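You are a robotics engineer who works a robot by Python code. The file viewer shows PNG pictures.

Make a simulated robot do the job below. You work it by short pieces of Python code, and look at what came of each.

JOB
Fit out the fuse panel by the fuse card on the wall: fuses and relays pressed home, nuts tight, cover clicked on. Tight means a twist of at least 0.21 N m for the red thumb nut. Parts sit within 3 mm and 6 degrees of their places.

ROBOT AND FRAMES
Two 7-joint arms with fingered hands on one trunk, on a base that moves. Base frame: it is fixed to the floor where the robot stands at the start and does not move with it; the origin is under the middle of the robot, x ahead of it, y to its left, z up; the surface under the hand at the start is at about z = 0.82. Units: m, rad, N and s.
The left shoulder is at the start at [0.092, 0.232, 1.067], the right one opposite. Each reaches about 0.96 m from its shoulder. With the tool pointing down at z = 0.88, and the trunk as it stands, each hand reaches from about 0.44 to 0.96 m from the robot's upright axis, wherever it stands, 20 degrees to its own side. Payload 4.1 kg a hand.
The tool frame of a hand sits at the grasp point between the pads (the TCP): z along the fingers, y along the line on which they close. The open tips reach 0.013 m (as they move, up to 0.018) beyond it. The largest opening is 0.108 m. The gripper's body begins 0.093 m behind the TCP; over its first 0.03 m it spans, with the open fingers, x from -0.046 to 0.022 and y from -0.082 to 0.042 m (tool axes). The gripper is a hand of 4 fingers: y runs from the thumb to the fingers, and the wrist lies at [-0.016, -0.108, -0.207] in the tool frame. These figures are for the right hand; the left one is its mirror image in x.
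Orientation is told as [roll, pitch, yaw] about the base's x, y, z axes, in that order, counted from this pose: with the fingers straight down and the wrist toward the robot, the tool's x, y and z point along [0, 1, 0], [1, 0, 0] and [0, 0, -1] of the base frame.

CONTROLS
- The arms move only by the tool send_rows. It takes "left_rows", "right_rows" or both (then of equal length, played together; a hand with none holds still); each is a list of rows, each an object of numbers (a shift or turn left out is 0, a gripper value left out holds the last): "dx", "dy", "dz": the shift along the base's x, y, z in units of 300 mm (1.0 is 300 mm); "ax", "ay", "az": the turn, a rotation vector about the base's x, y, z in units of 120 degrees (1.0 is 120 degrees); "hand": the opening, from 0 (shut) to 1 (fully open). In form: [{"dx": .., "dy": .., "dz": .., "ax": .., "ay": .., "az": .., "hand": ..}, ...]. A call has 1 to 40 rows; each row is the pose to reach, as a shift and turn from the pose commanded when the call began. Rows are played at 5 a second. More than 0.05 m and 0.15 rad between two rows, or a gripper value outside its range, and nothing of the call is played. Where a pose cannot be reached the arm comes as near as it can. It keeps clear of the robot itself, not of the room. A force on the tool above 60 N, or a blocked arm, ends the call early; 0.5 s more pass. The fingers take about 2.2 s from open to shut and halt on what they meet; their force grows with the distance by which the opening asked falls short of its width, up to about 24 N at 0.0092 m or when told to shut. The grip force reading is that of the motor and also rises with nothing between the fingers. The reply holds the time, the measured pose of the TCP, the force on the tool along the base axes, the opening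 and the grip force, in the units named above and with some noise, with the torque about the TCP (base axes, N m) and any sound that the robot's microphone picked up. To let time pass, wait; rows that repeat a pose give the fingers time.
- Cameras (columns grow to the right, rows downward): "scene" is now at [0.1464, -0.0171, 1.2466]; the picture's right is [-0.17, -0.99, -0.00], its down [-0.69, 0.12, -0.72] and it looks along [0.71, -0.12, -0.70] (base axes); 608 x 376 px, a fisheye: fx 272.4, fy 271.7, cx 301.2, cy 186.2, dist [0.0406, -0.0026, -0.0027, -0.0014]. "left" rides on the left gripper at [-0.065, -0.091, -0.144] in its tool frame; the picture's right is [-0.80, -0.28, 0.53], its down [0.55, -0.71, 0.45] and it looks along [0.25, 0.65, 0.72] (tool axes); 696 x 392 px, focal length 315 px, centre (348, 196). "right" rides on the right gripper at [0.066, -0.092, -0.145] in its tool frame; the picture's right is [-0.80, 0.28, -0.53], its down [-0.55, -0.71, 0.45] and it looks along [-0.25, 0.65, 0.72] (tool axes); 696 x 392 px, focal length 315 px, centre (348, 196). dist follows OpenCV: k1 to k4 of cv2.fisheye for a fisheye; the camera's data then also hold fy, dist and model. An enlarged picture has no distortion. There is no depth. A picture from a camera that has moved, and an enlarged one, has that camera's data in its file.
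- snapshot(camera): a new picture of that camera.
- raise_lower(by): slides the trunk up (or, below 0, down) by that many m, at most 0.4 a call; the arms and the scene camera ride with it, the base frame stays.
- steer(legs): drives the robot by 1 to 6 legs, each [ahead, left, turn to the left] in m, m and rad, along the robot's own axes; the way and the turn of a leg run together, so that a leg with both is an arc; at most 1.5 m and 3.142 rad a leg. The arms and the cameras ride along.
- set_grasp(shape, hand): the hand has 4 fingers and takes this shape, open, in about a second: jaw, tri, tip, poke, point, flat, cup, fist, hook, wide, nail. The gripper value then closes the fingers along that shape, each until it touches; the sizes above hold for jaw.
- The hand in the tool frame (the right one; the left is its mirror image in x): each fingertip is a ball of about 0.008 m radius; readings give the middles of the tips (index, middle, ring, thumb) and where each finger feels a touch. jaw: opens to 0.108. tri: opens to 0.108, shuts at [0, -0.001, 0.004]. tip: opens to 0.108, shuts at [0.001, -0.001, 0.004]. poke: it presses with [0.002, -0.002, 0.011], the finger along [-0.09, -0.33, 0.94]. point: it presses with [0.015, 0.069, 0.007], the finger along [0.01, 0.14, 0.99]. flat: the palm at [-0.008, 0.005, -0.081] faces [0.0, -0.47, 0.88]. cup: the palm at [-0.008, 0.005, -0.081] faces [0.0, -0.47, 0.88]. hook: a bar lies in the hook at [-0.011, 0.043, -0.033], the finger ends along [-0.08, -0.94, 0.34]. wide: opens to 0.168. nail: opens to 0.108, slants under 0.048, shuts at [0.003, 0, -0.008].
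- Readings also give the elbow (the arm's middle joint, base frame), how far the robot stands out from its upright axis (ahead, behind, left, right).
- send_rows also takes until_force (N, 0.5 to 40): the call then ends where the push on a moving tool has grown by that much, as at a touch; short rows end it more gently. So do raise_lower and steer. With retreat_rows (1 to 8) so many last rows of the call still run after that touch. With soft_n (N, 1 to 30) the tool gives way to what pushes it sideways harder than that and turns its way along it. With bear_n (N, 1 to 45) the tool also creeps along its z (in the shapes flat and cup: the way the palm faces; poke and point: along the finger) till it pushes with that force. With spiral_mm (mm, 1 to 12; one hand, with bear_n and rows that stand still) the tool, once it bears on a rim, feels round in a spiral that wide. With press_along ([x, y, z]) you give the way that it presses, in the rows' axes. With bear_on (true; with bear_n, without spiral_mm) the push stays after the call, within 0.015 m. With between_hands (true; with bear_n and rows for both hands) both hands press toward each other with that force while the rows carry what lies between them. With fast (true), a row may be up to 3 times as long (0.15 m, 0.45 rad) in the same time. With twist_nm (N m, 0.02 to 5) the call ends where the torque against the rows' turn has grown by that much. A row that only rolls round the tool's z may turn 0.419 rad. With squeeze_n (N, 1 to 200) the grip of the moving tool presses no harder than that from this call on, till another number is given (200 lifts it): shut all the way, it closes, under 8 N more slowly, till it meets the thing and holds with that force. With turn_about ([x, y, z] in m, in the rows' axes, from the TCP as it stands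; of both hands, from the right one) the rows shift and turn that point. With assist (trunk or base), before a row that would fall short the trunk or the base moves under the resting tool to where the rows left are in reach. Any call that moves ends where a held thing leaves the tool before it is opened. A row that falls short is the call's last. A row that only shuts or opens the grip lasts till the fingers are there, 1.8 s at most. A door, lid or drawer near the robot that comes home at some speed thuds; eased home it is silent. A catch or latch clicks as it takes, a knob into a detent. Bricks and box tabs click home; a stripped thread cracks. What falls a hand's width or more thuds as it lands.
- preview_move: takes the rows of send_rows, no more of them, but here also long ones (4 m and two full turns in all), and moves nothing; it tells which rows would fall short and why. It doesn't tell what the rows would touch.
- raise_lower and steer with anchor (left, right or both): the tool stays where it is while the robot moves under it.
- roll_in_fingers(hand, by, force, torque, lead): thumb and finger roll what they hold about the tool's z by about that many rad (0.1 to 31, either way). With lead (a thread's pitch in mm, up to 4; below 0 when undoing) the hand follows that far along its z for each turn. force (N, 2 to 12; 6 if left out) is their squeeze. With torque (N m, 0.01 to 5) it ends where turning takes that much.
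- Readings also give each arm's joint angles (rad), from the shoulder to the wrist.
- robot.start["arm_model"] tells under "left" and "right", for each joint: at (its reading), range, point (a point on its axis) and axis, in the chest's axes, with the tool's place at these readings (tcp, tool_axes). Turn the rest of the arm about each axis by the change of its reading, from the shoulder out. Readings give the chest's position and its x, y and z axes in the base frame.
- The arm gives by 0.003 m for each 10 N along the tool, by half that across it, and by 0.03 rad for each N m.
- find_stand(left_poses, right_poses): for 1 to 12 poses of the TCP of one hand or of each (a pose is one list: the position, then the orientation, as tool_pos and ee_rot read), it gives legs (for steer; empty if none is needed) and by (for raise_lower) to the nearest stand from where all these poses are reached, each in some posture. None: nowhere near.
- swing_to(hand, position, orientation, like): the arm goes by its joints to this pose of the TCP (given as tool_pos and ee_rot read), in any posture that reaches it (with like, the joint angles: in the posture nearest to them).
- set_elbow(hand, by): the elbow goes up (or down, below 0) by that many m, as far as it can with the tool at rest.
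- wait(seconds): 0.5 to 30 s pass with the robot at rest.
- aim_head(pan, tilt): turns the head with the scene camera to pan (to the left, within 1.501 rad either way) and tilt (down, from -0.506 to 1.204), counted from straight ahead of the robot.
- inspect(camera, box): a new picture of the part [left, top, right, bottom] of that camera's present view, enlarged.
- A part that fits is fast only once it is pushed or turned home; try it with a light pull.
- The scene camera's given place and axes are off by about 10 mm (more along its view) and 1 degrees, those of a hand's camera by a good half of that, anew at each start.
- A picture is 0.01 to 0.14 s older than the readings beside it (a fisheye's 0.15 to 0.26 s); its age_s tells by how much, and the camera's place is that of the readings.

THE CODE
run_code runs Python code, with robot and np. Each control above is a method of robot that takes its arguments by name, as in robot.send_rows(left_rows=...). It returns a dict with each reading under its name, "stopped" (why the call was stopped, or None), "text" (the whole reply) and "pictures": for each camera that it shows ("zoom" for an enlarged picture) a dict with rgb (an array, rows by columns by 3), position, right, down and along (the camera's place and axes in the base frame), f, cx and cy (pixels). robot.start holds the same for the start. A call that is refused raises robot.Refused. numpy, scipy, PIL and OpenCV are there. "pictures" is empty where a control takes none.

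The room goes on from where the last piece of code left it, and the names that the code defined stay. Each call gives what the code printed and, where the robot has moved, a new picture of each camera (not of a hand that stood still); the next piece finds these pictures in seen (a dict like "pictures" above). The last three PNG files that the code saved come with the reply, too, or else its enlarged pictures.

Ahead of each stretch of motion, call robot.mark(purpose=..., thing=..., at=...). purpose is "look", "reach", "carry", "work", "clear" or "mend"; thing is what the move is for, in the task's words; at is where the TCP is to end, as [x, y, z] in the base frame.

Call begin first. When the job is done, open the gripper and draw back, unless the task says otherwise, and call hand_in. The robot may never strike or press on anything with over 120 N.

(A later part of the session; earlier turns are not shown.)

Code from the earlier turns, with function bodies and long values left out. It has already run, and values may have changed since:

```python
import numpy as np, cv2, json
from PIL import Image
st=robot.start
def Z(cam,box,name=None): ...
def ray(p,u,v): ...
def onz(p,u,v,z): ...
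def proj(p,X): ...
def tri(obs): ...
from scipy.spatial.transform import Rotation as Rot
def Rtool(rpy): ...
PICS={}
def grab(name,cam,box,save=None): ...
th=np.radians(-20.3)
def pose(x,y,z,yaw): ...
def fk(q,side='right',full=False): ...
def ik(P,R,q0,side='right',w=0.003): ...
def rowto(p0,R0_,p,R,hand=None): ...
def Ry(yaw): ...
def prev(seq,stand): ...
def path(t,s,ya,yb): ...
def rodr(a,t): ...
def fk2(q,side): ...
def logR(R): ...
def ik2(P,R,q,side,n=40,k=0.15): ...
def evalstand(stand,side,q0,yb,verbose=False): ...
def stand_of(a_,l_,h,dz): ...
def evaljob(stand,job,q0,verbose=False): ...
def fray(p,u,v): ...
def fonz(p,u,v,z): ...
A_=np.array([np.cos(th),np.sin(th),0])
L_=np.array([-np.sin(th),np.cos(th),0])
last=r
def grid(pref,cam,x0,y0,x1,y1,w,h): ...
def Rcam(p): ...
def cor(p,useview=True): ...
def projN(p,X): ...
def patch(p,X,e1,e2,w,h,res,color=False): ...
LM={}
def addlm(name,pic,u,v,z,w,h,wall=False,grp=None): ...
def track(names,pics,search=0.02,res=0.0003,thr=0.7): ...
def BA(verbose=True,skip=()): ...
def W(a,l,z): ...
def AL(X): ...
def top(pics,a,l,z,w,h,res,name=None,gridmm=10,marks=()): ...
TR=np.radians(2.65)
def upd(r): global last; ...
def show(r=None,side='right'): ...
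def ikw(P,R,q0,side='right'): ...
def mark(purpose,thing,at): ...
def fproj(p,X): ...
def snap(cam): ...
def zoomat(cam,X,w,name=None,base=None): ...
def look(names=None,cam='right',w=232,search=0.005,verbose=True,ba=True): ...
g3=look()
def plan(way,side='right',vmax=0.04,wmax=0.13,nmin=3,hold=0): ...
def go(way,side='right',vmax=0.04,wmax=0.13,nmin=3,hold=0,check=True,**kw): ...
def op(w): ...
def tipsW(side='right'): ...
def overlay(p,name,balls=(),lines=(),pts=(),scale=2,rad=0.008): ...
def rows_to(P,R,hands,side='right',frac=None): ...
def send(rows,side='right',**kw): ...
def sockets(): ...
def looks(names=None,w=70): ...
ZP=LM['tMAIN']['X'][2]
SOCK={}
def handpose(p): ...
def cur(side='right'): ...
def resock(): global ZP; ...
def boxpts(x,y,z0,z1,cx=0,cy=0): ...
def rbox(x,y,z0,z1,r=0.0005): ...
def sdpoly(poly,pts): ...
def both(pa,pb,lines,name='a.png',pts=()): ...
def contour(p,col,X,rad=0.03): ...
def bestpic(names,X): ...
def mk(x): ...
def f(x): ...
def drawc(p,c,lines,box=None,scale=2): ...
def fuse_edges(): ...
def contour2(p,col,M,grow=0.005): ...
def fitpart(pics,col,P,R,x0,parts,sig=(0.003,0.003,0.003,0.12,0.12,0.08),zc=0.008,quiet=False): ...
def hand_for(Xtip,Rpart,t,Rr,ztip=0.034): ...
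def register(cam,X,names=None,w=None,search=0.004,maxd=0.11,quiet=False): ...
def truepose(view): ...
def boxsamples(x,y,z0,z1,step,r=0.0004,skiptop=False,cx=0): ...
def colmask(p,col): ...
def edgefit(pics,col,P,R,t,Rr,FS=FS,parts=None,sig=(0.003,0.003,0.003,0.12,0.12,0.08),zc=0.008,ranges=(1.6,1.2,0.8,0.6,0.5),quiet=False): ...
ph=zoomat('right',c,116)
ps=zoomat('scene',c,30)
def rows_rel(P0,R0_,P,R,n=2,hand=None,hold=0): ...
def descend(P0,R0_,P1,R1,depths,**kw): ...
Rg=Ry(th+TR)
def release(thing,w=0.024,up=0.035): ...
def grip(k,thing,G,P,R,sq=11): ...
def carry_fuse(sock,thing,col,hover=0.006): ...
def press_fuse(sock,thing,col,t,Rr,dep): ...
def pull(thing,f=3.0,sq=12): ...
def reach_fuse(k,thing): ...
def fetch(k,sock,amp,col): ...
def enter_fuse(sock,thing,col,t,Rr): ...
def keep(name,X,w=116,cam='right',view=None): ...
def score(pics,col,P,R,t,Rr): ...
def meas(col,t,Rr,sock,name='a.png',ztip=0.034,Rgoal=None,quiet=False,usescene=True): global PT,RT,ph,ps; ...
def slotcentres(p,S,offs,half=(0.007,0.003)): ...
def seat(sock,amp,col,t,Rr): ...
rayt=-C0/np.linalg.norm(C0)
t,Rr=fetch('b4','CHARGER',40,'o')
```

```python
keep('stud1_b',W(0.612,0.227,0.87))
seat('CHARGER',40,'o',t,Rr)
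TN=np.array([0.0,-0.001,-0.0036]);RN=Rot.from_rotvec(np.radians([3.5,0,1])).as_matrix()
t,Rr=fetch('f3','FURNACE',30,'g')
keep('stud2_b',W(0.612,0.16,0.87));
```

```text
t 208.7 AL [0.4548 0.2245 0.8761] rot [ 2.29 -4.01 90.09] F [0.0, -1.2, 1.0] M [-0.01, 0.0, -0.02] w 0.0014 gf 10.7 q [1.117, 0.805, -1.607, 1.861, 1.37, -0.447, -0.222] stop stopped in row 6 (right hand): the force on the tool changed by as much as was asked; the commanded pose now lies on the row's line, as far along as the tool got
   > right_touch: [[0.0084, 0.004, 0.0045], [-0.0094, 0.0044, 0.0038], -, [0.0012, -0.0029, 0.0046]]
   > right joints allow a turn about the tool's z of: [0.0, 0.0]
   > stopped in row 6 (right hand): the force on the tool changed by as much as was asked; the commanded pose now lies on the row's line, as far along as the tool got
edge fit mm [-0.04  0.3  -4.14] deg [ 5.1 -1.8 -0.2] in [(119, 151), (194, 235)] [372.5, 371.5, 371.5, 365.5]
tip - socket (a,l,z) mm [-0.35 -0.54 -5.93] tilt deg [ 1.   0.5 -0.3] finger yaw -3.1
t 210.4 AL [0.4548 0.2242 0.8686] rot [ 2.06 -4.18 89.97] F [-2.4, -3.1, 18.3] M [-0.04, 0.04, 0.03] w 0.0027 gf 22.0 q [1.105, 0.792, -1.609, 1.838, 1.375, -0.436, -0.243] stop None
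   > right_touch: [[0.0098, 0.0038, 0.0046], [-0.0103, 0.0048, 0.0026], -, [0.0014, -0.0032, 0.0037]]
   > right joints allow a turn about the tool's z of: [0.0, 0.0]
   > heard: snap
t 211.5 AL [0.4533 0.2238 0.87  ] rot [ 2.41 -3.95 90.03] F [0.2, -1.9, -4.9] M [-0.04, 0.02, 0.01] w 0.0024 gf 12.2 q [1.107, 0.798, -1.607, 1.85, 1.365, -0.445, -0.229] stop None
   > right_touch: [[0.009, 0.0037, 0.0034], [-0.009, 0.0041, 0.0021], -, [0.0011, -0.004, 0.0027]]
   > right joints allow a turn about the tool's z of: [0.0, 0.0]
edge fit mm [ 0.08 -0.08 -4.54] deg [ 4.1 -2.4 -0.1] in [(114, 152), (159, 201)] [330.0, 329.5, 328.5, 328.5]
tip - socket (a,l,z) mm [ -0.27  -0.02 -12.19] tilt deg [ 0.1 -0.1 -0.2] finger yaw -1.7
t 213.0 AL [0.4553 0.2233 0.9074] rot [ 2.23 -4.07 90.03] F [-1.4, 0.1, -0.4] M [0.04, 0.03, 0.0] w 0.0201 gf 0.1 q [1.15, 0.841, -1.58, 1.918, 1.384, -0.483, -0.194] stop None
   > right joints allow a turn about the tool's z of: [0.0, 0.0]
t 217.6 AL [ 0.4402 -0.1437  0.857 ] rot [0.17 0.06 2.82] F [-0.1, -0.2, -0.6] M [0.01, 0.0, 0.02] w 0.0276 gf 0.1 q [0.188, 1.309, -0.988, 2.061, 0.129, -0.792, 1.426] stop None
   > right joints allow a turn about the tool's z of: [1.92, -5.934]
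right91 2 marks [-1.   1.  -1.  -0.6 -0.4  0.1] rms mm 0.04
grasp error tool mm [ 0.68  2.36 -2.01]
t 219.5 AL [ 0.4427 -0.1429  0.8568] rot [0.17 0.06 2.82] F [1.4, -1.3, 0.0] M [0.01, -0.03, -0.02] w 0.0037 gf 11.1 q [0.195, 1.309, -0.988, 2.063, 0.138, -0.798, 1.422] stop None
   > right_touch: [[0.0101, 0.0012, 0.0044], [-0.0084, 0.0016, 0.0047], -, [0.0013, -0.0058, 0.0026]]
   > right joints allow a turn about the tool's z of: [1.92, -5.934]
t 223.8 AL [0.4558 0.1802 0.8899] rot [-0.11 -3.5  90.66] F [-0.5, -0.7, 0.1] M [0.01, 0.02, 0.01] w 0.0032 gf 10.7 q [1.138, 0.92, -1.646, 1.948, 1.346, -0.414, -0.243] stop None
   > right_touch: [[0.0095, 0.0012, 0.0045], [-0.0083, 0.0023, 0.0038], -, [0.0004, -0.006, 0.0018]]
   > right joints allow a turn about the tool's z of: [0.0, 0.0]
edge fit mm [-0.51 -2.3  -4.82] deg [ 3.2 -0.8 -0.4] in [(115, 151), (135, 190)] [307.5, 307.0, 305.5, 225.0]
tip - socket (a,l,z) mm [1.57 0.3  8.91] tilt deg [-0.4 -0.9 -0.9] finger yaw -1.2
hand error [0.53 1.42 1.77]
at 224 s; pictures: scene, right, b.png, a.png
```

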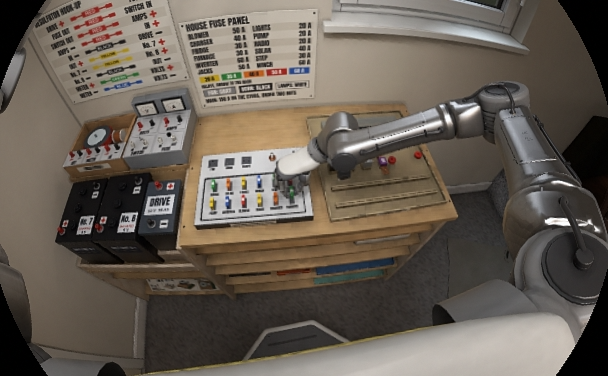

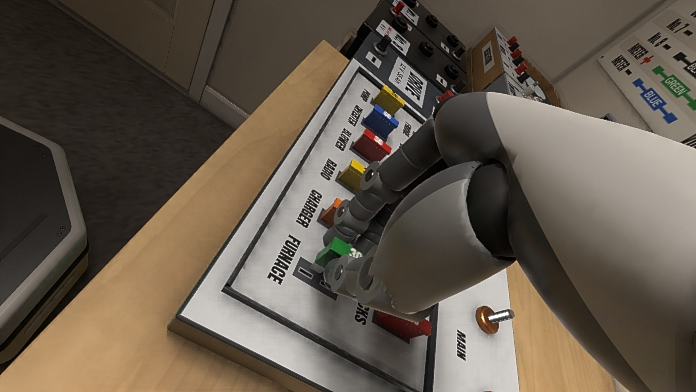

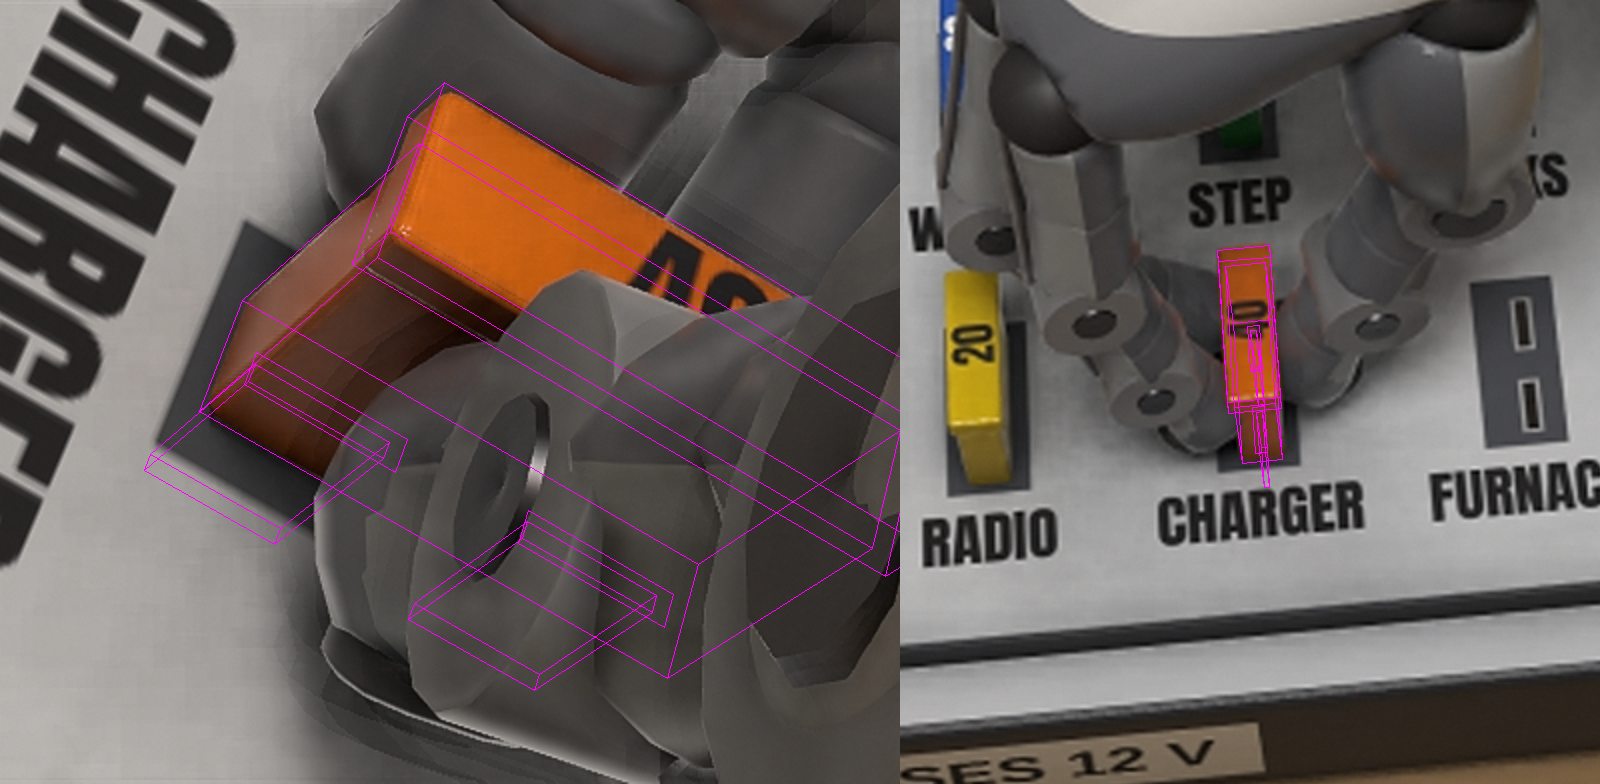

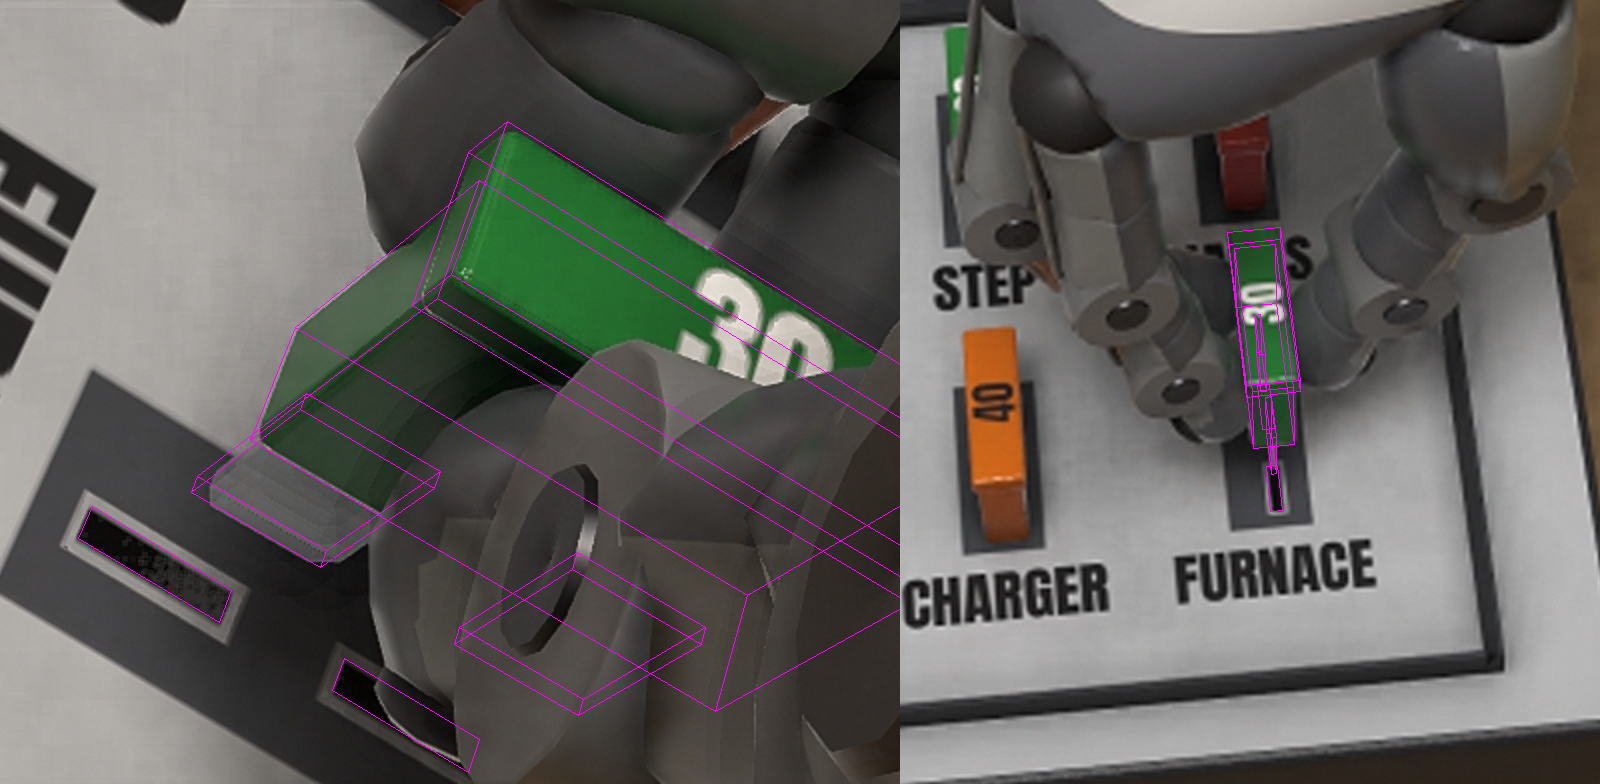

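```python
seat('FURNACE',30,'g',t,Rr)
vs=register('scene',W(0.6,0.36,ZP),maxd=0.12)
pr=zoomat('scene',W(0.617,0.366,ZP),45);pr['view']=vs;PICS['relsock']=pr
top(['lpanL'],0.615,0.366,ZP,0.085,0.03,0.00012,'a.png',5)
top(['relsock'],0.615,0.366,ZP,0.085,0.03,0.00012,'b.png',5)
zr=np.mean([LM[k]['X'][2] for k in('rb','rw','rg')]);print(zr,[AL(LM[k]['X']) for k in('rb','rw','rg')])
top(g3,0.565,-0.017,zr,0.085,0.04,0.00012,'c.png',5);
```

```text
t 225.9 AL [0.4527 0.1793 0.875 ] rot [ 0.74 -3.15 89.91] F [0.8, 0.1, 0.3] M [0.01, 0.02, 0.0] w 0.0026 gf 11.1 q [1.117, 0.899, -1.649, 1.92, 1.344, -0.412, -0.241] stop stopped in row 6 (right hand): the force on the tool changed by as much as was asked; the commanded pose now lies on the row's line, as far along as the tool got
   > right_touch: [[0.0084, 0.0023, 0.0031], [-0.0091, 0.002, 0.0023], -, [0.0006, -0.0065, 0.0033]]
   > right joints allow a turn about the tool's z of: [0.0, 0.0]
   > stopped in row 6 (right hand): the force on the tool changed by as much as was asked; the commanded pose now lies on the row's line, as far along as the tool got
edge fit mm [-0.92 -1.91 -4.09] deg [ 3.9 -0.9 -0.4] in [(116, 153), (154, 193)] [328.0, 326.5, 325.0, 325.0]
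tip - socket (a,l,z) mm [-0.51 -0.52 -6.27] tilt deg [ 0.7 -0.1 -0.3] finger yaw -1.2
t 227.6 AL [0.4535 0.1804 0.8681] rot [ 0.52 -3.32 89.97] F [-2.2, -1.9, 17.9] M [-0.04, 0.04, -0.02] w 0.0016 gf 21.9 q [1.107, 0.887, -1.651, 1.897, 1.349, -0.401, -0.258] stop None
   > right_touch: [[0.0087, 0.0016, 0.005], [-0.0077, 0.0025, 0.0026], -, [0.0013, -0.0061, 0.0027]]
   > right joints allow a turn about the tool's z of: [0.0, 0.0]
   > heard: snap
t 228.7 AL [0.4539 0.1799 0.8689] rot [ 0.8  -3.15 89.8 ] F [1.1, 0.1, -5.4] M [-0.01, -0.07, 0.01] w 0.0025 gf 12.6 q [1.108, 0.894, -1.648, 1.909, 1.34, -0.408, -0.246] stop None
   > right_touch: [[0.0106, 0.0019, 0.0044], [-0.0103, 0.0016, 0.004], -, [0.0007, -0.0055, 0.0018]]
   > right joints allow a turn about the tool's z of: [0.0, 0.0]
edge fit mm [-0.86 -2.28 -3.91] deg [ 3.3 -0.4 -0.6] in [(99, 153), (137, 186)] [285.5, 284.0, 284.0, 282.5]
tip - socket (a,l,z) mm [ -0.53  -0.25 -12.24] tilt deg [ 0.1  0.4 -0.4] finger yaw 0.6
t 230.8 AL [0.4535 0.1793 0.906 ] rot [ 0.8  -3.15 89.86] F [0.2, -0.5, -0.3] M [0.02, -0.02, -0.01] w 0.0202 gf 0.0 q [1.152, 0.941, -1.623, 1.979, 1.365, -0.449, -0.216] stop None
   > right joints allow a turn about the tool's z of: [0.0, 0.0]
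scene98 6 marks [-0.1  0.3 -1.   0.  -0.   0. ] rms mm 0.02
0.8649865447832242 [array([0.5681, 0.04  , 0.865 ]), array([ 0.5698, -0.0165,  0.865 ]), array([ 0.5714, -0.0727,  0.865 ])]
at 231 s; pictures: scene, right, a.png, b.png, c.png
```

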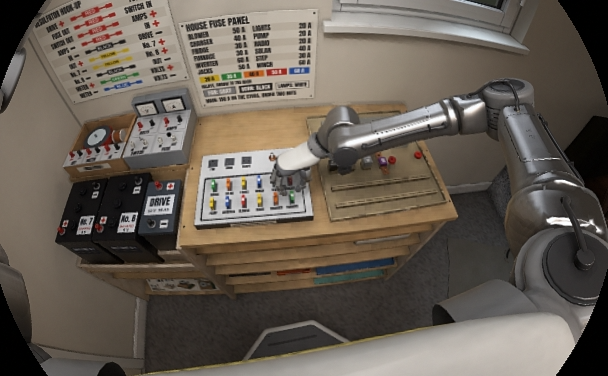

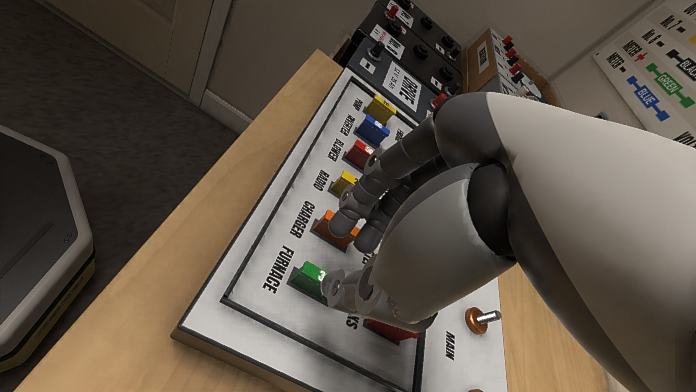

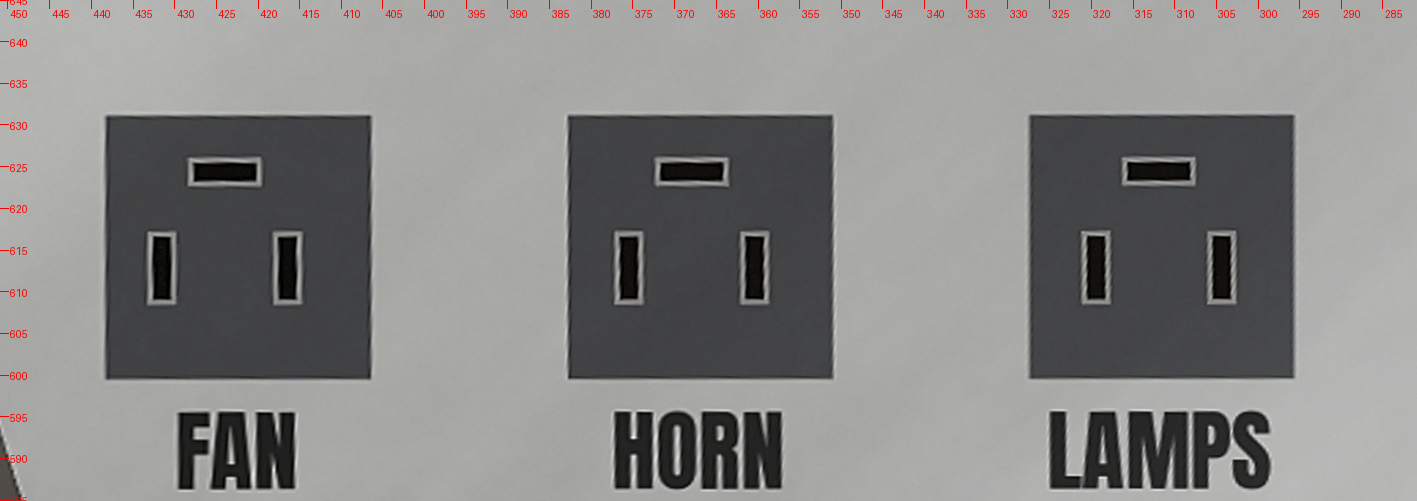

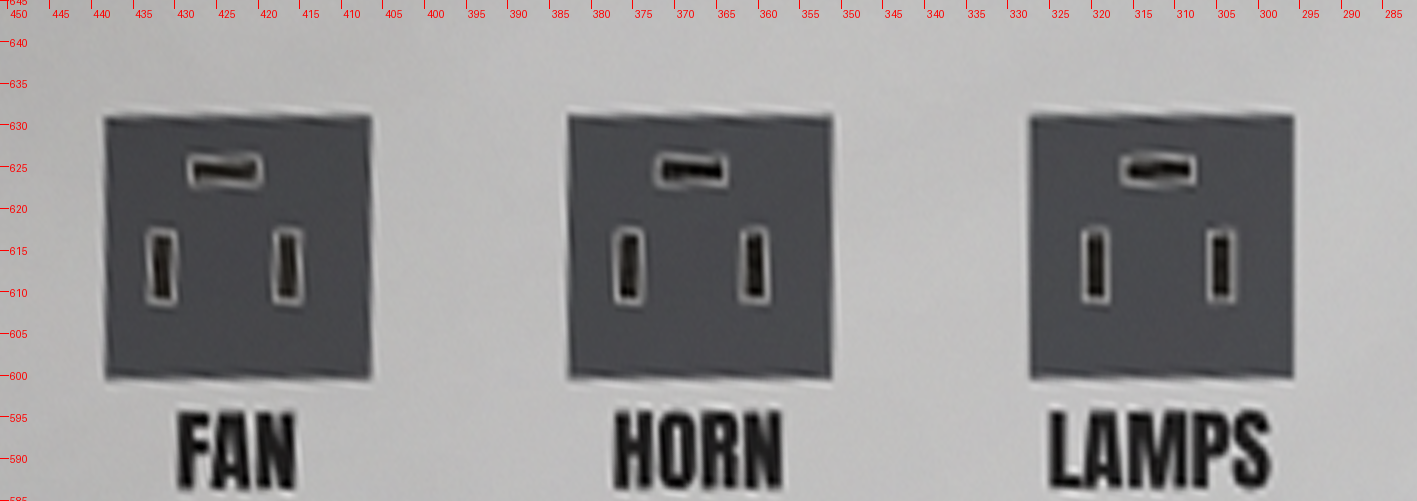

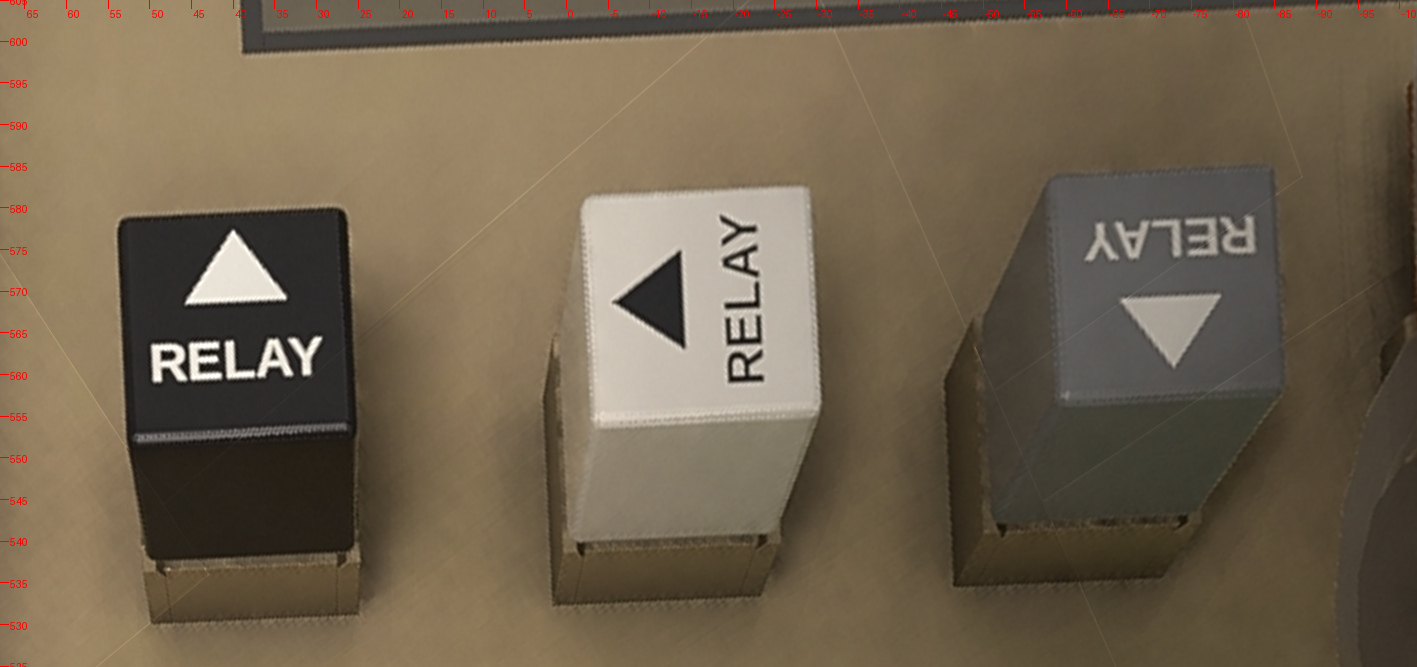

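```python
SOCK['FAN']=W(0.6166,0.42396,ZP);SOCK['HORN']=W(0.6166,0.368,ZP);SOCK['LAMPS']=W(0.6166,0.3119,ZP)
def px2(a0,l0,res,cx,cy,x,y): return a0-(y-cy)*res,l0-(x-cx)*res
RELC={'rb':W(*px2(0.565,-0.017,0.00012,708,333,237,324),zr),'rw':W(*px2(0.565,-0.017,0.00012,708,333,701,303),zr),'rg':W(*px2(0.565,-0.017,0.00012,708,333,1165,283),zr)}
RPARTS=[rbox(0.014,0.014,0,0.025,0.001)];RS=[boxsamples(0.014,0.014,0,0.025,0.0007,r=0.001)]
for k in RELC:
    X=RELC[k];pp=[PICS[bestpic(g3,X)],PICS['s3'],PICS['r4']]
    t_,R_=edgefit(pp,None,X,Rg,np.zeros(3),np.eye(3),FS=RS,parts=RPARTS,sig=(0.002,0.002,0.002,0.01,0.01,0.05),ranges=(1.0,0.8,0.6))
    print(k,AL(X),AL(X+Rg@t_));RELC[k]=X+Rg@t_
def boxedges(x,y,z0,z1,cx=0,cy=0):
    E=[];c=[(cx+x,cy+y),(cx+x,cy-y),(cx-x,cy-y),(cx-x,cy+y)]
    for i in range(4):
        a,b=c[i],c[(i+1)%4];E.extend([[(*a,z0),(*b,z0)],[(*a,z1),(*b,z1)],[(*a,z0),(*a,z1)]])
    return np.array(E)
overlay(PICS['s3'],'a.png',lines=np.concatenate([boxedges(0.014,0.014,0,0.025)@Rg.T+X for X in RELC.values()]))
P,R=cur();G=RELC['rg'];F=SOCK['FAN']
def pv(seq):
    rows=[rowto(P,R,p,Ry(th+y)) for p,y in seq]
    # keep the turn continuous past half a turn
    for r_,(p,y) in zip(rows,seq): 
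        r_['az']=float((y-np.pi/2)/np.radians(120));r_['ax']=r_['ay']=0.0
    print(robot.preview_move(right_rows=rows)['text'])
up=lambda X,z: np.r_[X[:2],z]
pv([(up((P+G)/2,0.94),2.4),(up(G,0.93),np.pi+TR),(up(G,0.861),np.pi+TR),(up(G,0.93),np.pi+TR),(up(G*0.7+F*0.3,0.94),2.0),(up(G*0.4+F*0.6,0.94),1.0),(up(F,0.93),0),(up(F,0.873),0)])
pv([(up(G,0.93),0),(up(G,0.93),-np.pi/2+TR),(up(G,0.861),-np.pi/2+TR),(up(G,0.93),-np.pi/2+TR),(up((G+F)/2,0.94),0),(up(F,0.93),np.pi/2),(up(F,0.873),np.pi/2)])
b1=cor(dict(st['pictures']['right'],cam='right'))
grab('sill','scene',[310,0,400,70],'b.png')
```

```text
edge fit mm [0.22 0.51 0.64] deg [ 0.4 -1.   0.7] in [(118, 137), (116, 116), (150, 281)]
rb [0.5661 0.0395 0.865 ] [0.5666 0.0398 0.8643]
edge fit mm [-0.17  0.4   0.82] deg [-0.6 -0.   0. ] in [(300, 327), (221, 252), (248, 291)]
rw [ 0.5686 -0.0162  0.865 ] [ 0.569  -0.0163  0.8642]
edge fit mm [-0.62  0.85  0.68] deg [0.7 0.1 0.1] in [(261, 315), (239, 321), (111, 157)]
rg [ 0.571  -0.0718  0.865 ] [ 0.5719 -0.0724  0.8643]
every row is in reach
right fingertips at the last pose, as now bent (base frame): [[0.745, 0.187, 0.87], [0.739, 0.168, 0.869], [0.706, 0.161, 0.933], [0.707, 0.189, 0.869]]
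right hand would fall short: row 7 (row 7: the arm is stretched; short by 0.026 m and 0.0 rad; the last pose is in reach with the trunk moved by -0.05 m; with assist the robot looks for a place from which the rows are in reach)
right fingertips at the last pose, as now bent (base frame): [[0.722, 0.203, 0.87], [0.741, 0.197, 0.869], [0.747, 0.164, 0.933], [0.719, 0.166, 0.869]]
at 231 s; pictures: scene, a.png, b.png
```

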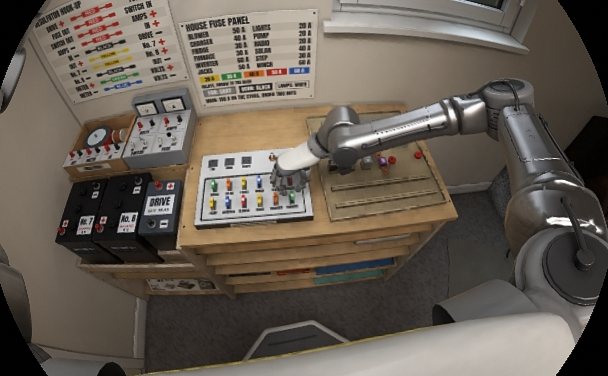

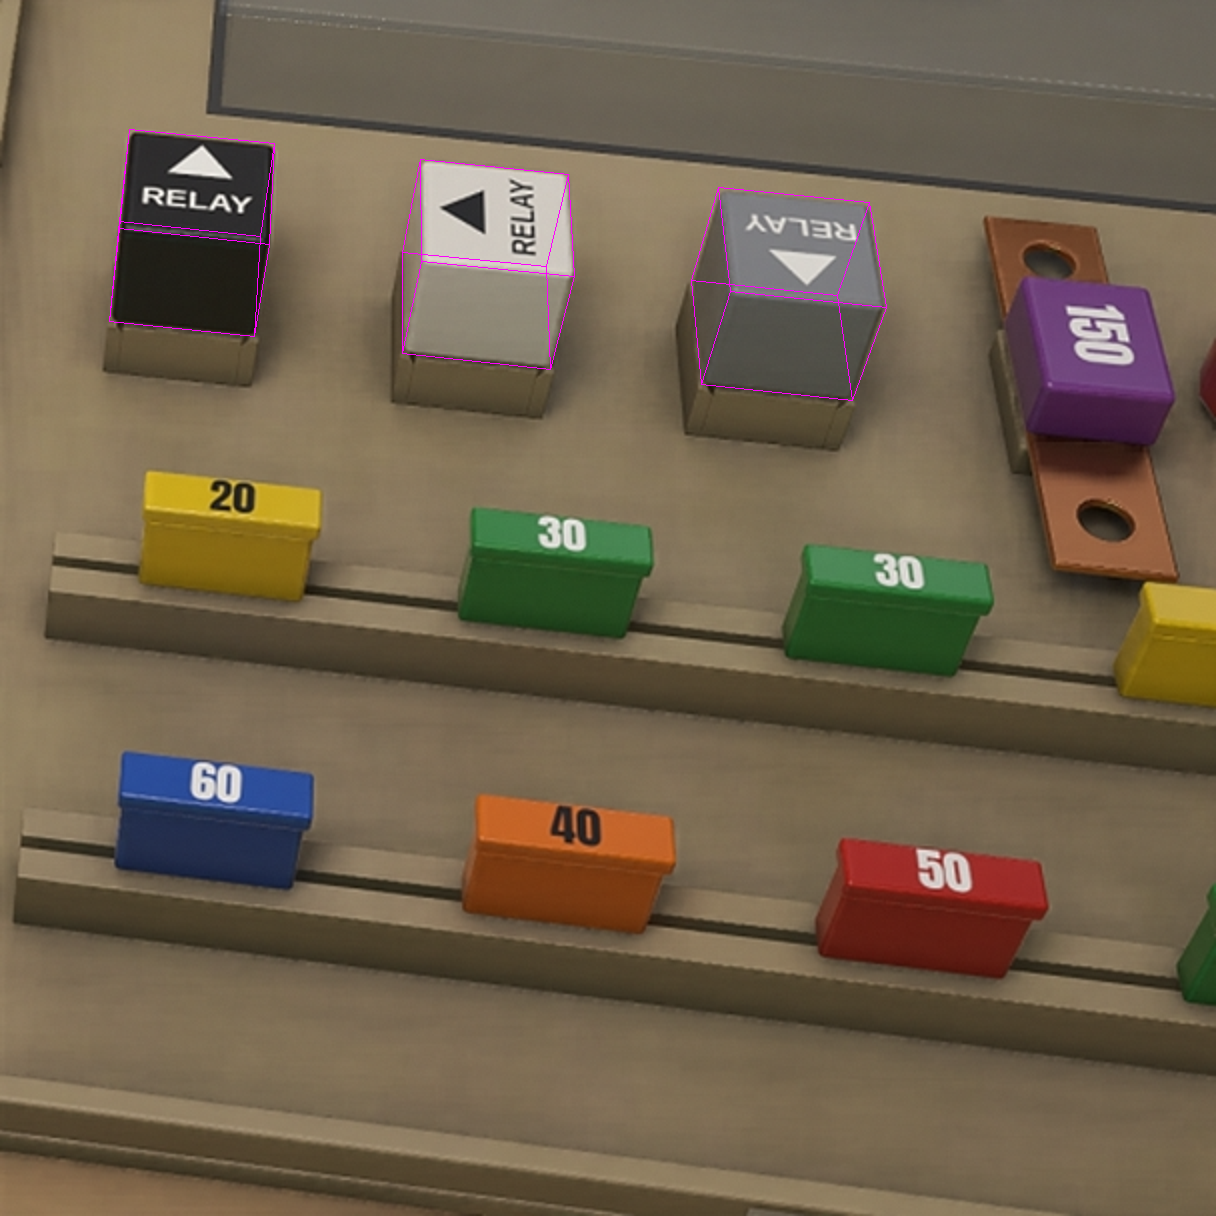

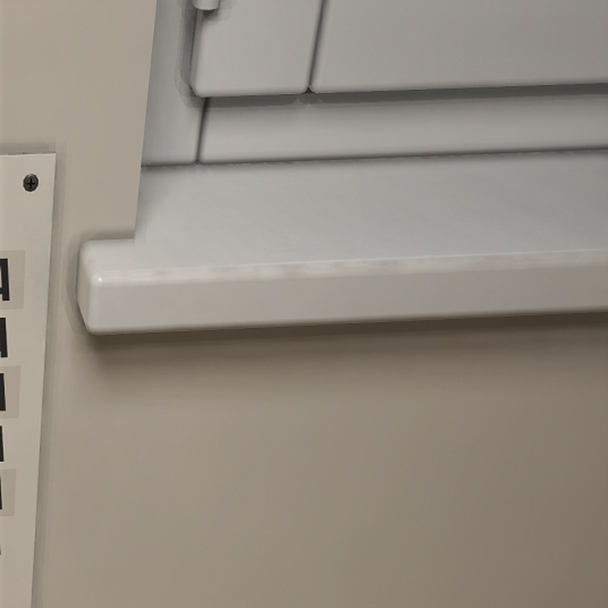

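```python
pc=cor(PICS['sill']);o,d=ray(pc,90,240);Xs=o+d*(0.903-o@A_)/(d@A_);print('sill',AL(Xs),AL(onz(pc,100,277,Xs[2])))
q=np.array(last['right_joint angles']);C=np.array(last['chest axes']).T;c=np.array(last['chest position'])
for s in np.linspace(0,1,6):
    q,e,m,sv,pts=ikw(up(P+(G-P)*s,0.92),Ry(th+np.pi/2+s*np.pi/2),q)
    print(np.round(q,2),round(e,4),round(m,2),[np.round(AL(C@x+c),2) for x in pts[3:]])
```

```text
sill [0.903  0.0347 1.1813] [0.8608 0.0364 1.1813]
[ 1.09  0.93 -1.5   2.    1.32 -0.6  -0.19] 0.0 0.52 [array([ 0.34, -0.22,  1.25]), array([ 0.38, -0.13,  1.21]), array([0.47, 0.07, 1.13]), array([0.47, 0.1 , 1.08])]
[ 1.08  0.95 -1.37  1.81  1.83 -0.83 -0.93] 0.0 0.7 [array([ 0.34, -0.23,  1.26]), array([ 0.4 , -0.14,  1.22]), array([0.53, 0.03, 1.13]), array([0.52, 0.06, 1.08])]
[ 1.05  0.91 -1.25  1.6   1.99 -1.17 -1.4 ] 0.0 0.84 [array([ 0.34, -0.22,  1.24]), array([ 0.42, -0.15,  1.21]), array([0.58, 0.  , 1.13]), array([0.56, 0.03, 1.08])]
[ 1.14  0.87 -1.33  1.38  2.09 -1.4  -1.82] 0.0 0.6 [array([ 0.36, -0.2 ,  1.26]), array([ 0.45, -0.14,  1.23]), array([ 0.62, -0.02,  1.13]), array([ 0.59, -0.  ,  1.08])]
[ 1.25  0.81 -1.51  1.17  2.14 -1.56 -2.23] 0.0 0.45 [array([ 0.38, -0.17,  1.28]), array([ 0.47, -0.13,  1.24]), array([ 0.66, -0.04,  1.13]), array([ 0.62, -0.03,  1.08])]
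[ 1.29  0.75 -1.62  1.    2.06 -1.69 -2.61] 0.0 0.32 [array([ 0.39, -0.14,  1.28]), array([ 0.48, -0.11,  1.24]), array([ 0.68, -0.06,  1.13]), array([ 0.65, -0.06,  1.08])]
at 231 s; pictures: none, as the robot has not moved
```

```python
def yawof(R):
    y=R[:,1];return (np.arctan2(y[1],y[0])-th+np.pi/2)%(2*np.pi)-np.pi/2
def reach_part(X,yaw,w,thing,dz=-0.005,ztr=0.925,yoff=0.0007,bias=(0,0.001,0),maxd=0.13):
    Rg_=Ry(th+yaw);G0=X+Rg_@[0,yoff,0]+[0,0,dz];G=G0+W(*bias);P,R=cur();y0=yawof(R)
    mark('reach',thing,G0)
    d=(G-P)*[1,1,0];n=d/np.linalg.norm(d)
    go([(up(P+0.035*n,max(ztr,P[2])),Ry(th+y0+(yaw-y0)*0.12),op(w)),(up(G-0.025*n,ztr-0.005),Ry(th+yaw+(y0-yaw)*0.05),None),(G+[0,0,0.024],Rg_,None,0.025),(G,Rg_,None,0.011)])
    v=register('right',X,maxd=maxd);P,R=truepose(v)
    print('grasp error tool mm',np.round(R.T@(G0-P)*1000,2));return G0,P,R,v
G,PT,RT,v=reach_part(RELC['rg'],np.pi+TR,0.044,'gray relay for FAN')
p=zoomat('right',RELC['rg']-[0,0,0.01],230);p['view']=v
overlay(p,'a.png',lines=boxedges(0.014,0.014,0,0.025)@Rg.T+RELC['rg']);print(last['right_fingertips'])
```

```text
t 235.5 AL [ 0.5715 -0.0715  0.8585] rot [ -0.29  -0.29 182.56] F [-0.6, 0.6, 0.4] M [0.01, -0.03, -0.01] w 0.042 gf 0.0 q [1.14, 0.642, -1.45, 0.857, 1.859, -1.724, -2.69] stop None
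   > right joints allow a turn about the tool's z of: [2.094, -0.524]
right99 2 marks [ 1.8  0.8  0.6 -0.3  0.5  0.2] rms mm 0.03
grasp error tool mm [ 2.61 -1.03 -0.53]
[[0.0102, 0.0292, 0.0041], [-0.0106, 0.0296, 0.0056], [-0.0262, -0.0071, -0.0602], [-0.0023, -0.0295, 0.0033]]
at 236 s; pictures: scene, right, a.png
```

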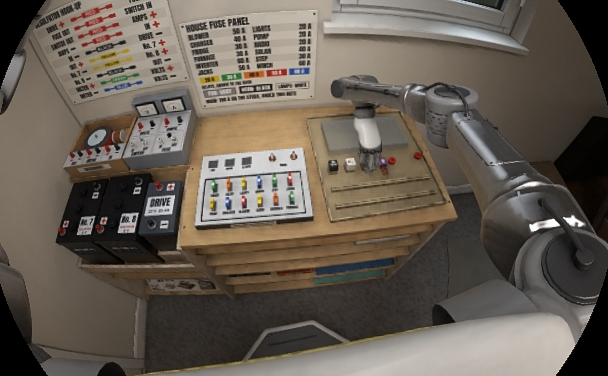

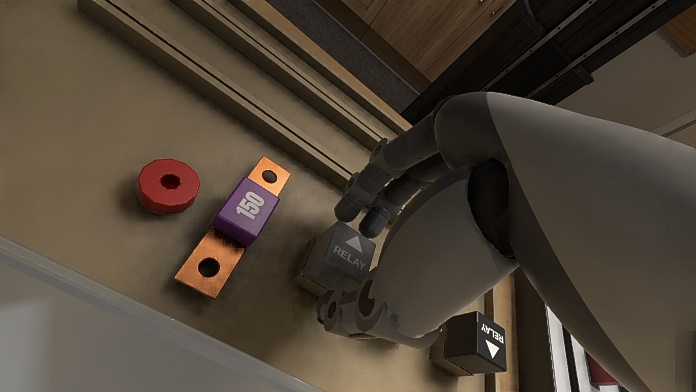

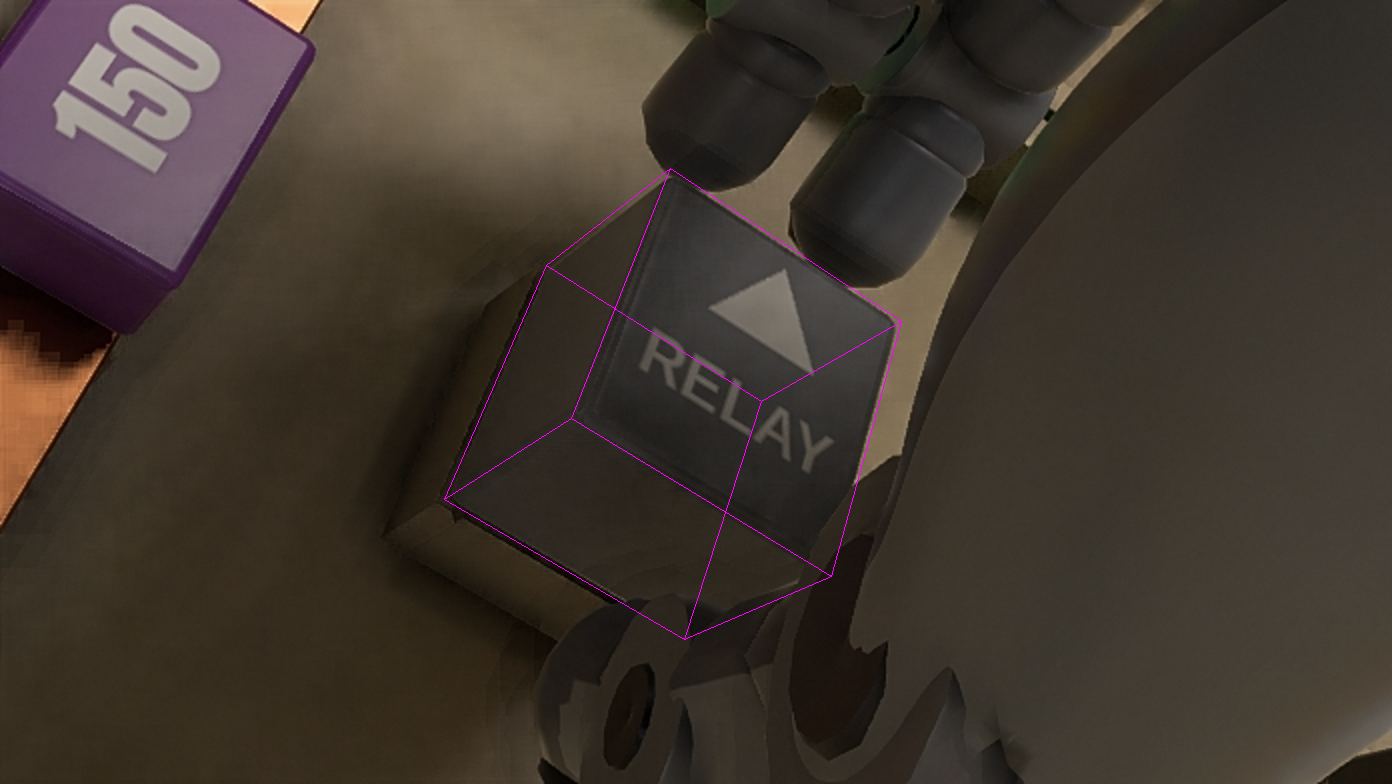

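```python
keep('main_a',LM['m150']['X'],w=250,view=v);keep('nut1_a',W(0.582,-0.168,0.835),w=130,view=v)
for k in('FAN','HORN','LAMPS'): SOCK[k]=SOCK[k]+(0.6169-SOCK[k]@A_)*A_
def grip_part(thing,G,P,R,yaw,w,sq=11):
    mark('reach',thing,G);Gc=P+(G-P)*0.8
    r=rowto(P,R,Gc,Ry(th+yaw));send([dict(r,hand=op(w)),dict(r,hand=0.0)],squeeze_n=sq)
    print(last['right_fingertips'])
    if not(last['right_grip_force']>0.55*sq and 'right_touch' in last['text']): raise RuntimeError('no grip')
def carry_part(Pt,Rt,thing,ztr=0.935,bias=(0,-0.0012,0),lift=0.02):
    P,R=cur();Pc=Pt+W(*bias);mark('carry',thing,Pt);y0=yawof(R);y1=yawof(Rt)
    d=(Pt-P)*[1,1,0];n=d/np.linalg.norm(d)
    return go([(P+[0,0,lift],R,None,0.011),(up(P+0.03*n,ztr),Ry(th+y0+(y1-y0)*0.08),None),(up(Pc-0.03*n,ztr),Ry(th+y1+(y0-y1)*0.06),None),(Pc+[0,0,0.014],Rt,None,0.022),(Pc+[0,0,0.001],Rt,None,0.008),(Pc,Rt,None,0.001)])
RE=np.concatenate([boxedges(0.014,0.014,0,0.025),boxedges(0.0004,0.003,0.025,0.036,0.0075,-0.004),boxedges(0.0004,0.003,0.025,0.036,-0.0075,-0.004),boxedges(0.003,0.0004,0.025,0.036,0,0.0075)])
R0y=Ry(th)
def relslots(S):
    return [[S+A_*(ca+a*ha)+L_*(cl+b*hl) for a,b in((1,1),(1,-1),(-1,-1),(-1,1),(1,1))] for ca,cl,ha,hl in((-0.004,0.0075,0.0038,0.001),(-0.004,-0.0075,0.0038,0.001),(0.0075,0,0.001,0.0038))]
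def both2(pa,pb,lines,name='a.png'):
    import os
    overlay(pa,'_a.png',lines=lines,scale=2);overlay(pb,'_b.png',lines=lines,scale=2)
    A=Image.open('_a.png').crop((196,0,1196,784));B=Image.open('_b.png').crop((308,216,908,1000))
    im=Image.new('RGB',(1600,784));im.paste(A,(0,0));im.paste(B,(1000,0));os.remove('_a.png');os.remove('_b.png');im.save(name)
def meas_rel(t,Rr,sock,name='a.png',usescene=True):
    global ph,ps,PT,RT
    import io,contextlib,re
    S=SOCK[sock];vh=register('right',S,quiet=True,maxd=0.15);vs=register('scene',S,quiet=True,maxd=0.2)
    P,R=truepose(vh);PT,RT=P,R;c=P+R@(t+Rr@[0.003,0,0.016])
    ph=zoomat('right',c,170);ph['view']=vh;ps=zoomat('scene',c,30);ps['view']=vs
    res=[]
    for dt,dr in (([0,0,0],[0,0,0]),([0.0012,0,0],[0,0,0]),([-0.0012,0,0],[0,0,0]),([0,0.0012,0],[0,0,0]),([0,-0.0012,0],[0,0,0]),([0,0,0],[0,0,0.06]),([0,0,0],[0,0,-0.06]),([0,0,0],[0.05,0,0])):
        b=io.StringIO()
        with contextlib.redirect_stdout(b): t_,R_=edgefit([ph,ps] if usescene else [ph],None,P,R,t+dt,Rot.from_rotvec(dr).as_matrix()@Rr,FS=RS,parts=RPARTS,sig=(0.002,0.002,0.001,0.08,0.08,0.1),ranges=(2.0,1.4,1.0,0.7,0.5))
        m=re.findall(r'\((\d+), (\d+)\)',b.getvalue());res.append((sum(int(a)*w for (a,c_),w in zip(m,(1.5,1))),t_,R_,b.getvalue().strip()))
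    res.sort(key=lambda x:-x[0]);sc,t,Rr,txt=res[0];print(txt,[r[0] for r in res],len(LMhit(vh)),len(LMhit(vs)))
    tip=P+R@(t+Rr@[0,0,0.036]);e=Rot.from_matrix(R0y.T@R@Rr).as_rotvec()
    print('pins - socket (a,l,z) mm',np.round(AL(tip-S)*1000,2),'tilt deg',np.round(np.degrees(e),1))
    both2(ph,ps,list((RE@Rr.T+t)@R.T+P)+relslots(S),name)
    return t,Rr
def LMhit(v): return [k for k in LM if v in LM[k]['obs']]
grip_part('gray relay for FAN',G,PT,RT,np.pi+TR,0.036);LM['rg']['gone']=True
TRl=np.array([0,-0.0007,-0.005]);RRl=np.eye(3)
Pt,Rt=hand_for(SOCK['FAN']+[0,0,0.007],R0y,TRl,RRl,0.036)
carry_part(Pt,Rt,'gray relay to FAN',ztr=0.94)
t,Rr=meas_rel(TRl,RRl,'FAN')
```

```text
t 237.0 AL [ 0.572  -0.0725  0.8604] rot [ -0.23   0.   182.62] F [-0.2, 1.0, 0.3] M [-0.02, -0.02, 0.0] w 0.0244 gf 10.6 q [1.14, 0.654, -1.45, 0.878, 1.857, -1.716, -2.681] stop None
   > right_touch: [[0.009, 0.0125, 0.0037], [-0.0088, 0.012, 0.0038], -, [-0.0015, -0.0149, 0.0028]]
   > right joints allow a turn about the tool's z of: [2.094, -0.524]
[[0.0086, 0.0191, 0.0035], [-0.0094, 0.018, 0.0037], [-0.0274, -0.0087, -0.0601], [-0.0015, -0.0221, 0.0026]]
t 244.6 AL [0.6193 0.4211 0.8887] rot [ 0.29  0.17 -0.04] F [0.8, 0.1, 0.0] M [0.0, -0.02, 0.01] w 0.0235 gf 11.1 q [1.295, 0.04, -1.649, 0.983, 0.726, -1.093, 1.684] stop None
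   > right_touch: [[0.0091, 0.0125, 0.004], [-0.0098, 0.0127, 0.0038], -, [-0.0013, -0.0152, 0.0024]]
   > right joints allow a turn about the tool's z of: [0.524, -0.873]
edge fit mm [ 1.54 -2.21 -4.78] deg [2.6 0.4 0.6] in [(184, 224), (9, 30)] [285.0, 282.5, 282.5, 282.0, 281.5, 279.0, 207.5, 165.0] 2 7
pins - socket (a,l,z) mm [-0.78 -1.32  5.86] tilt deg [2.8 0.7 0.6]
at 245 s; pictures: scene, right, a.png
```

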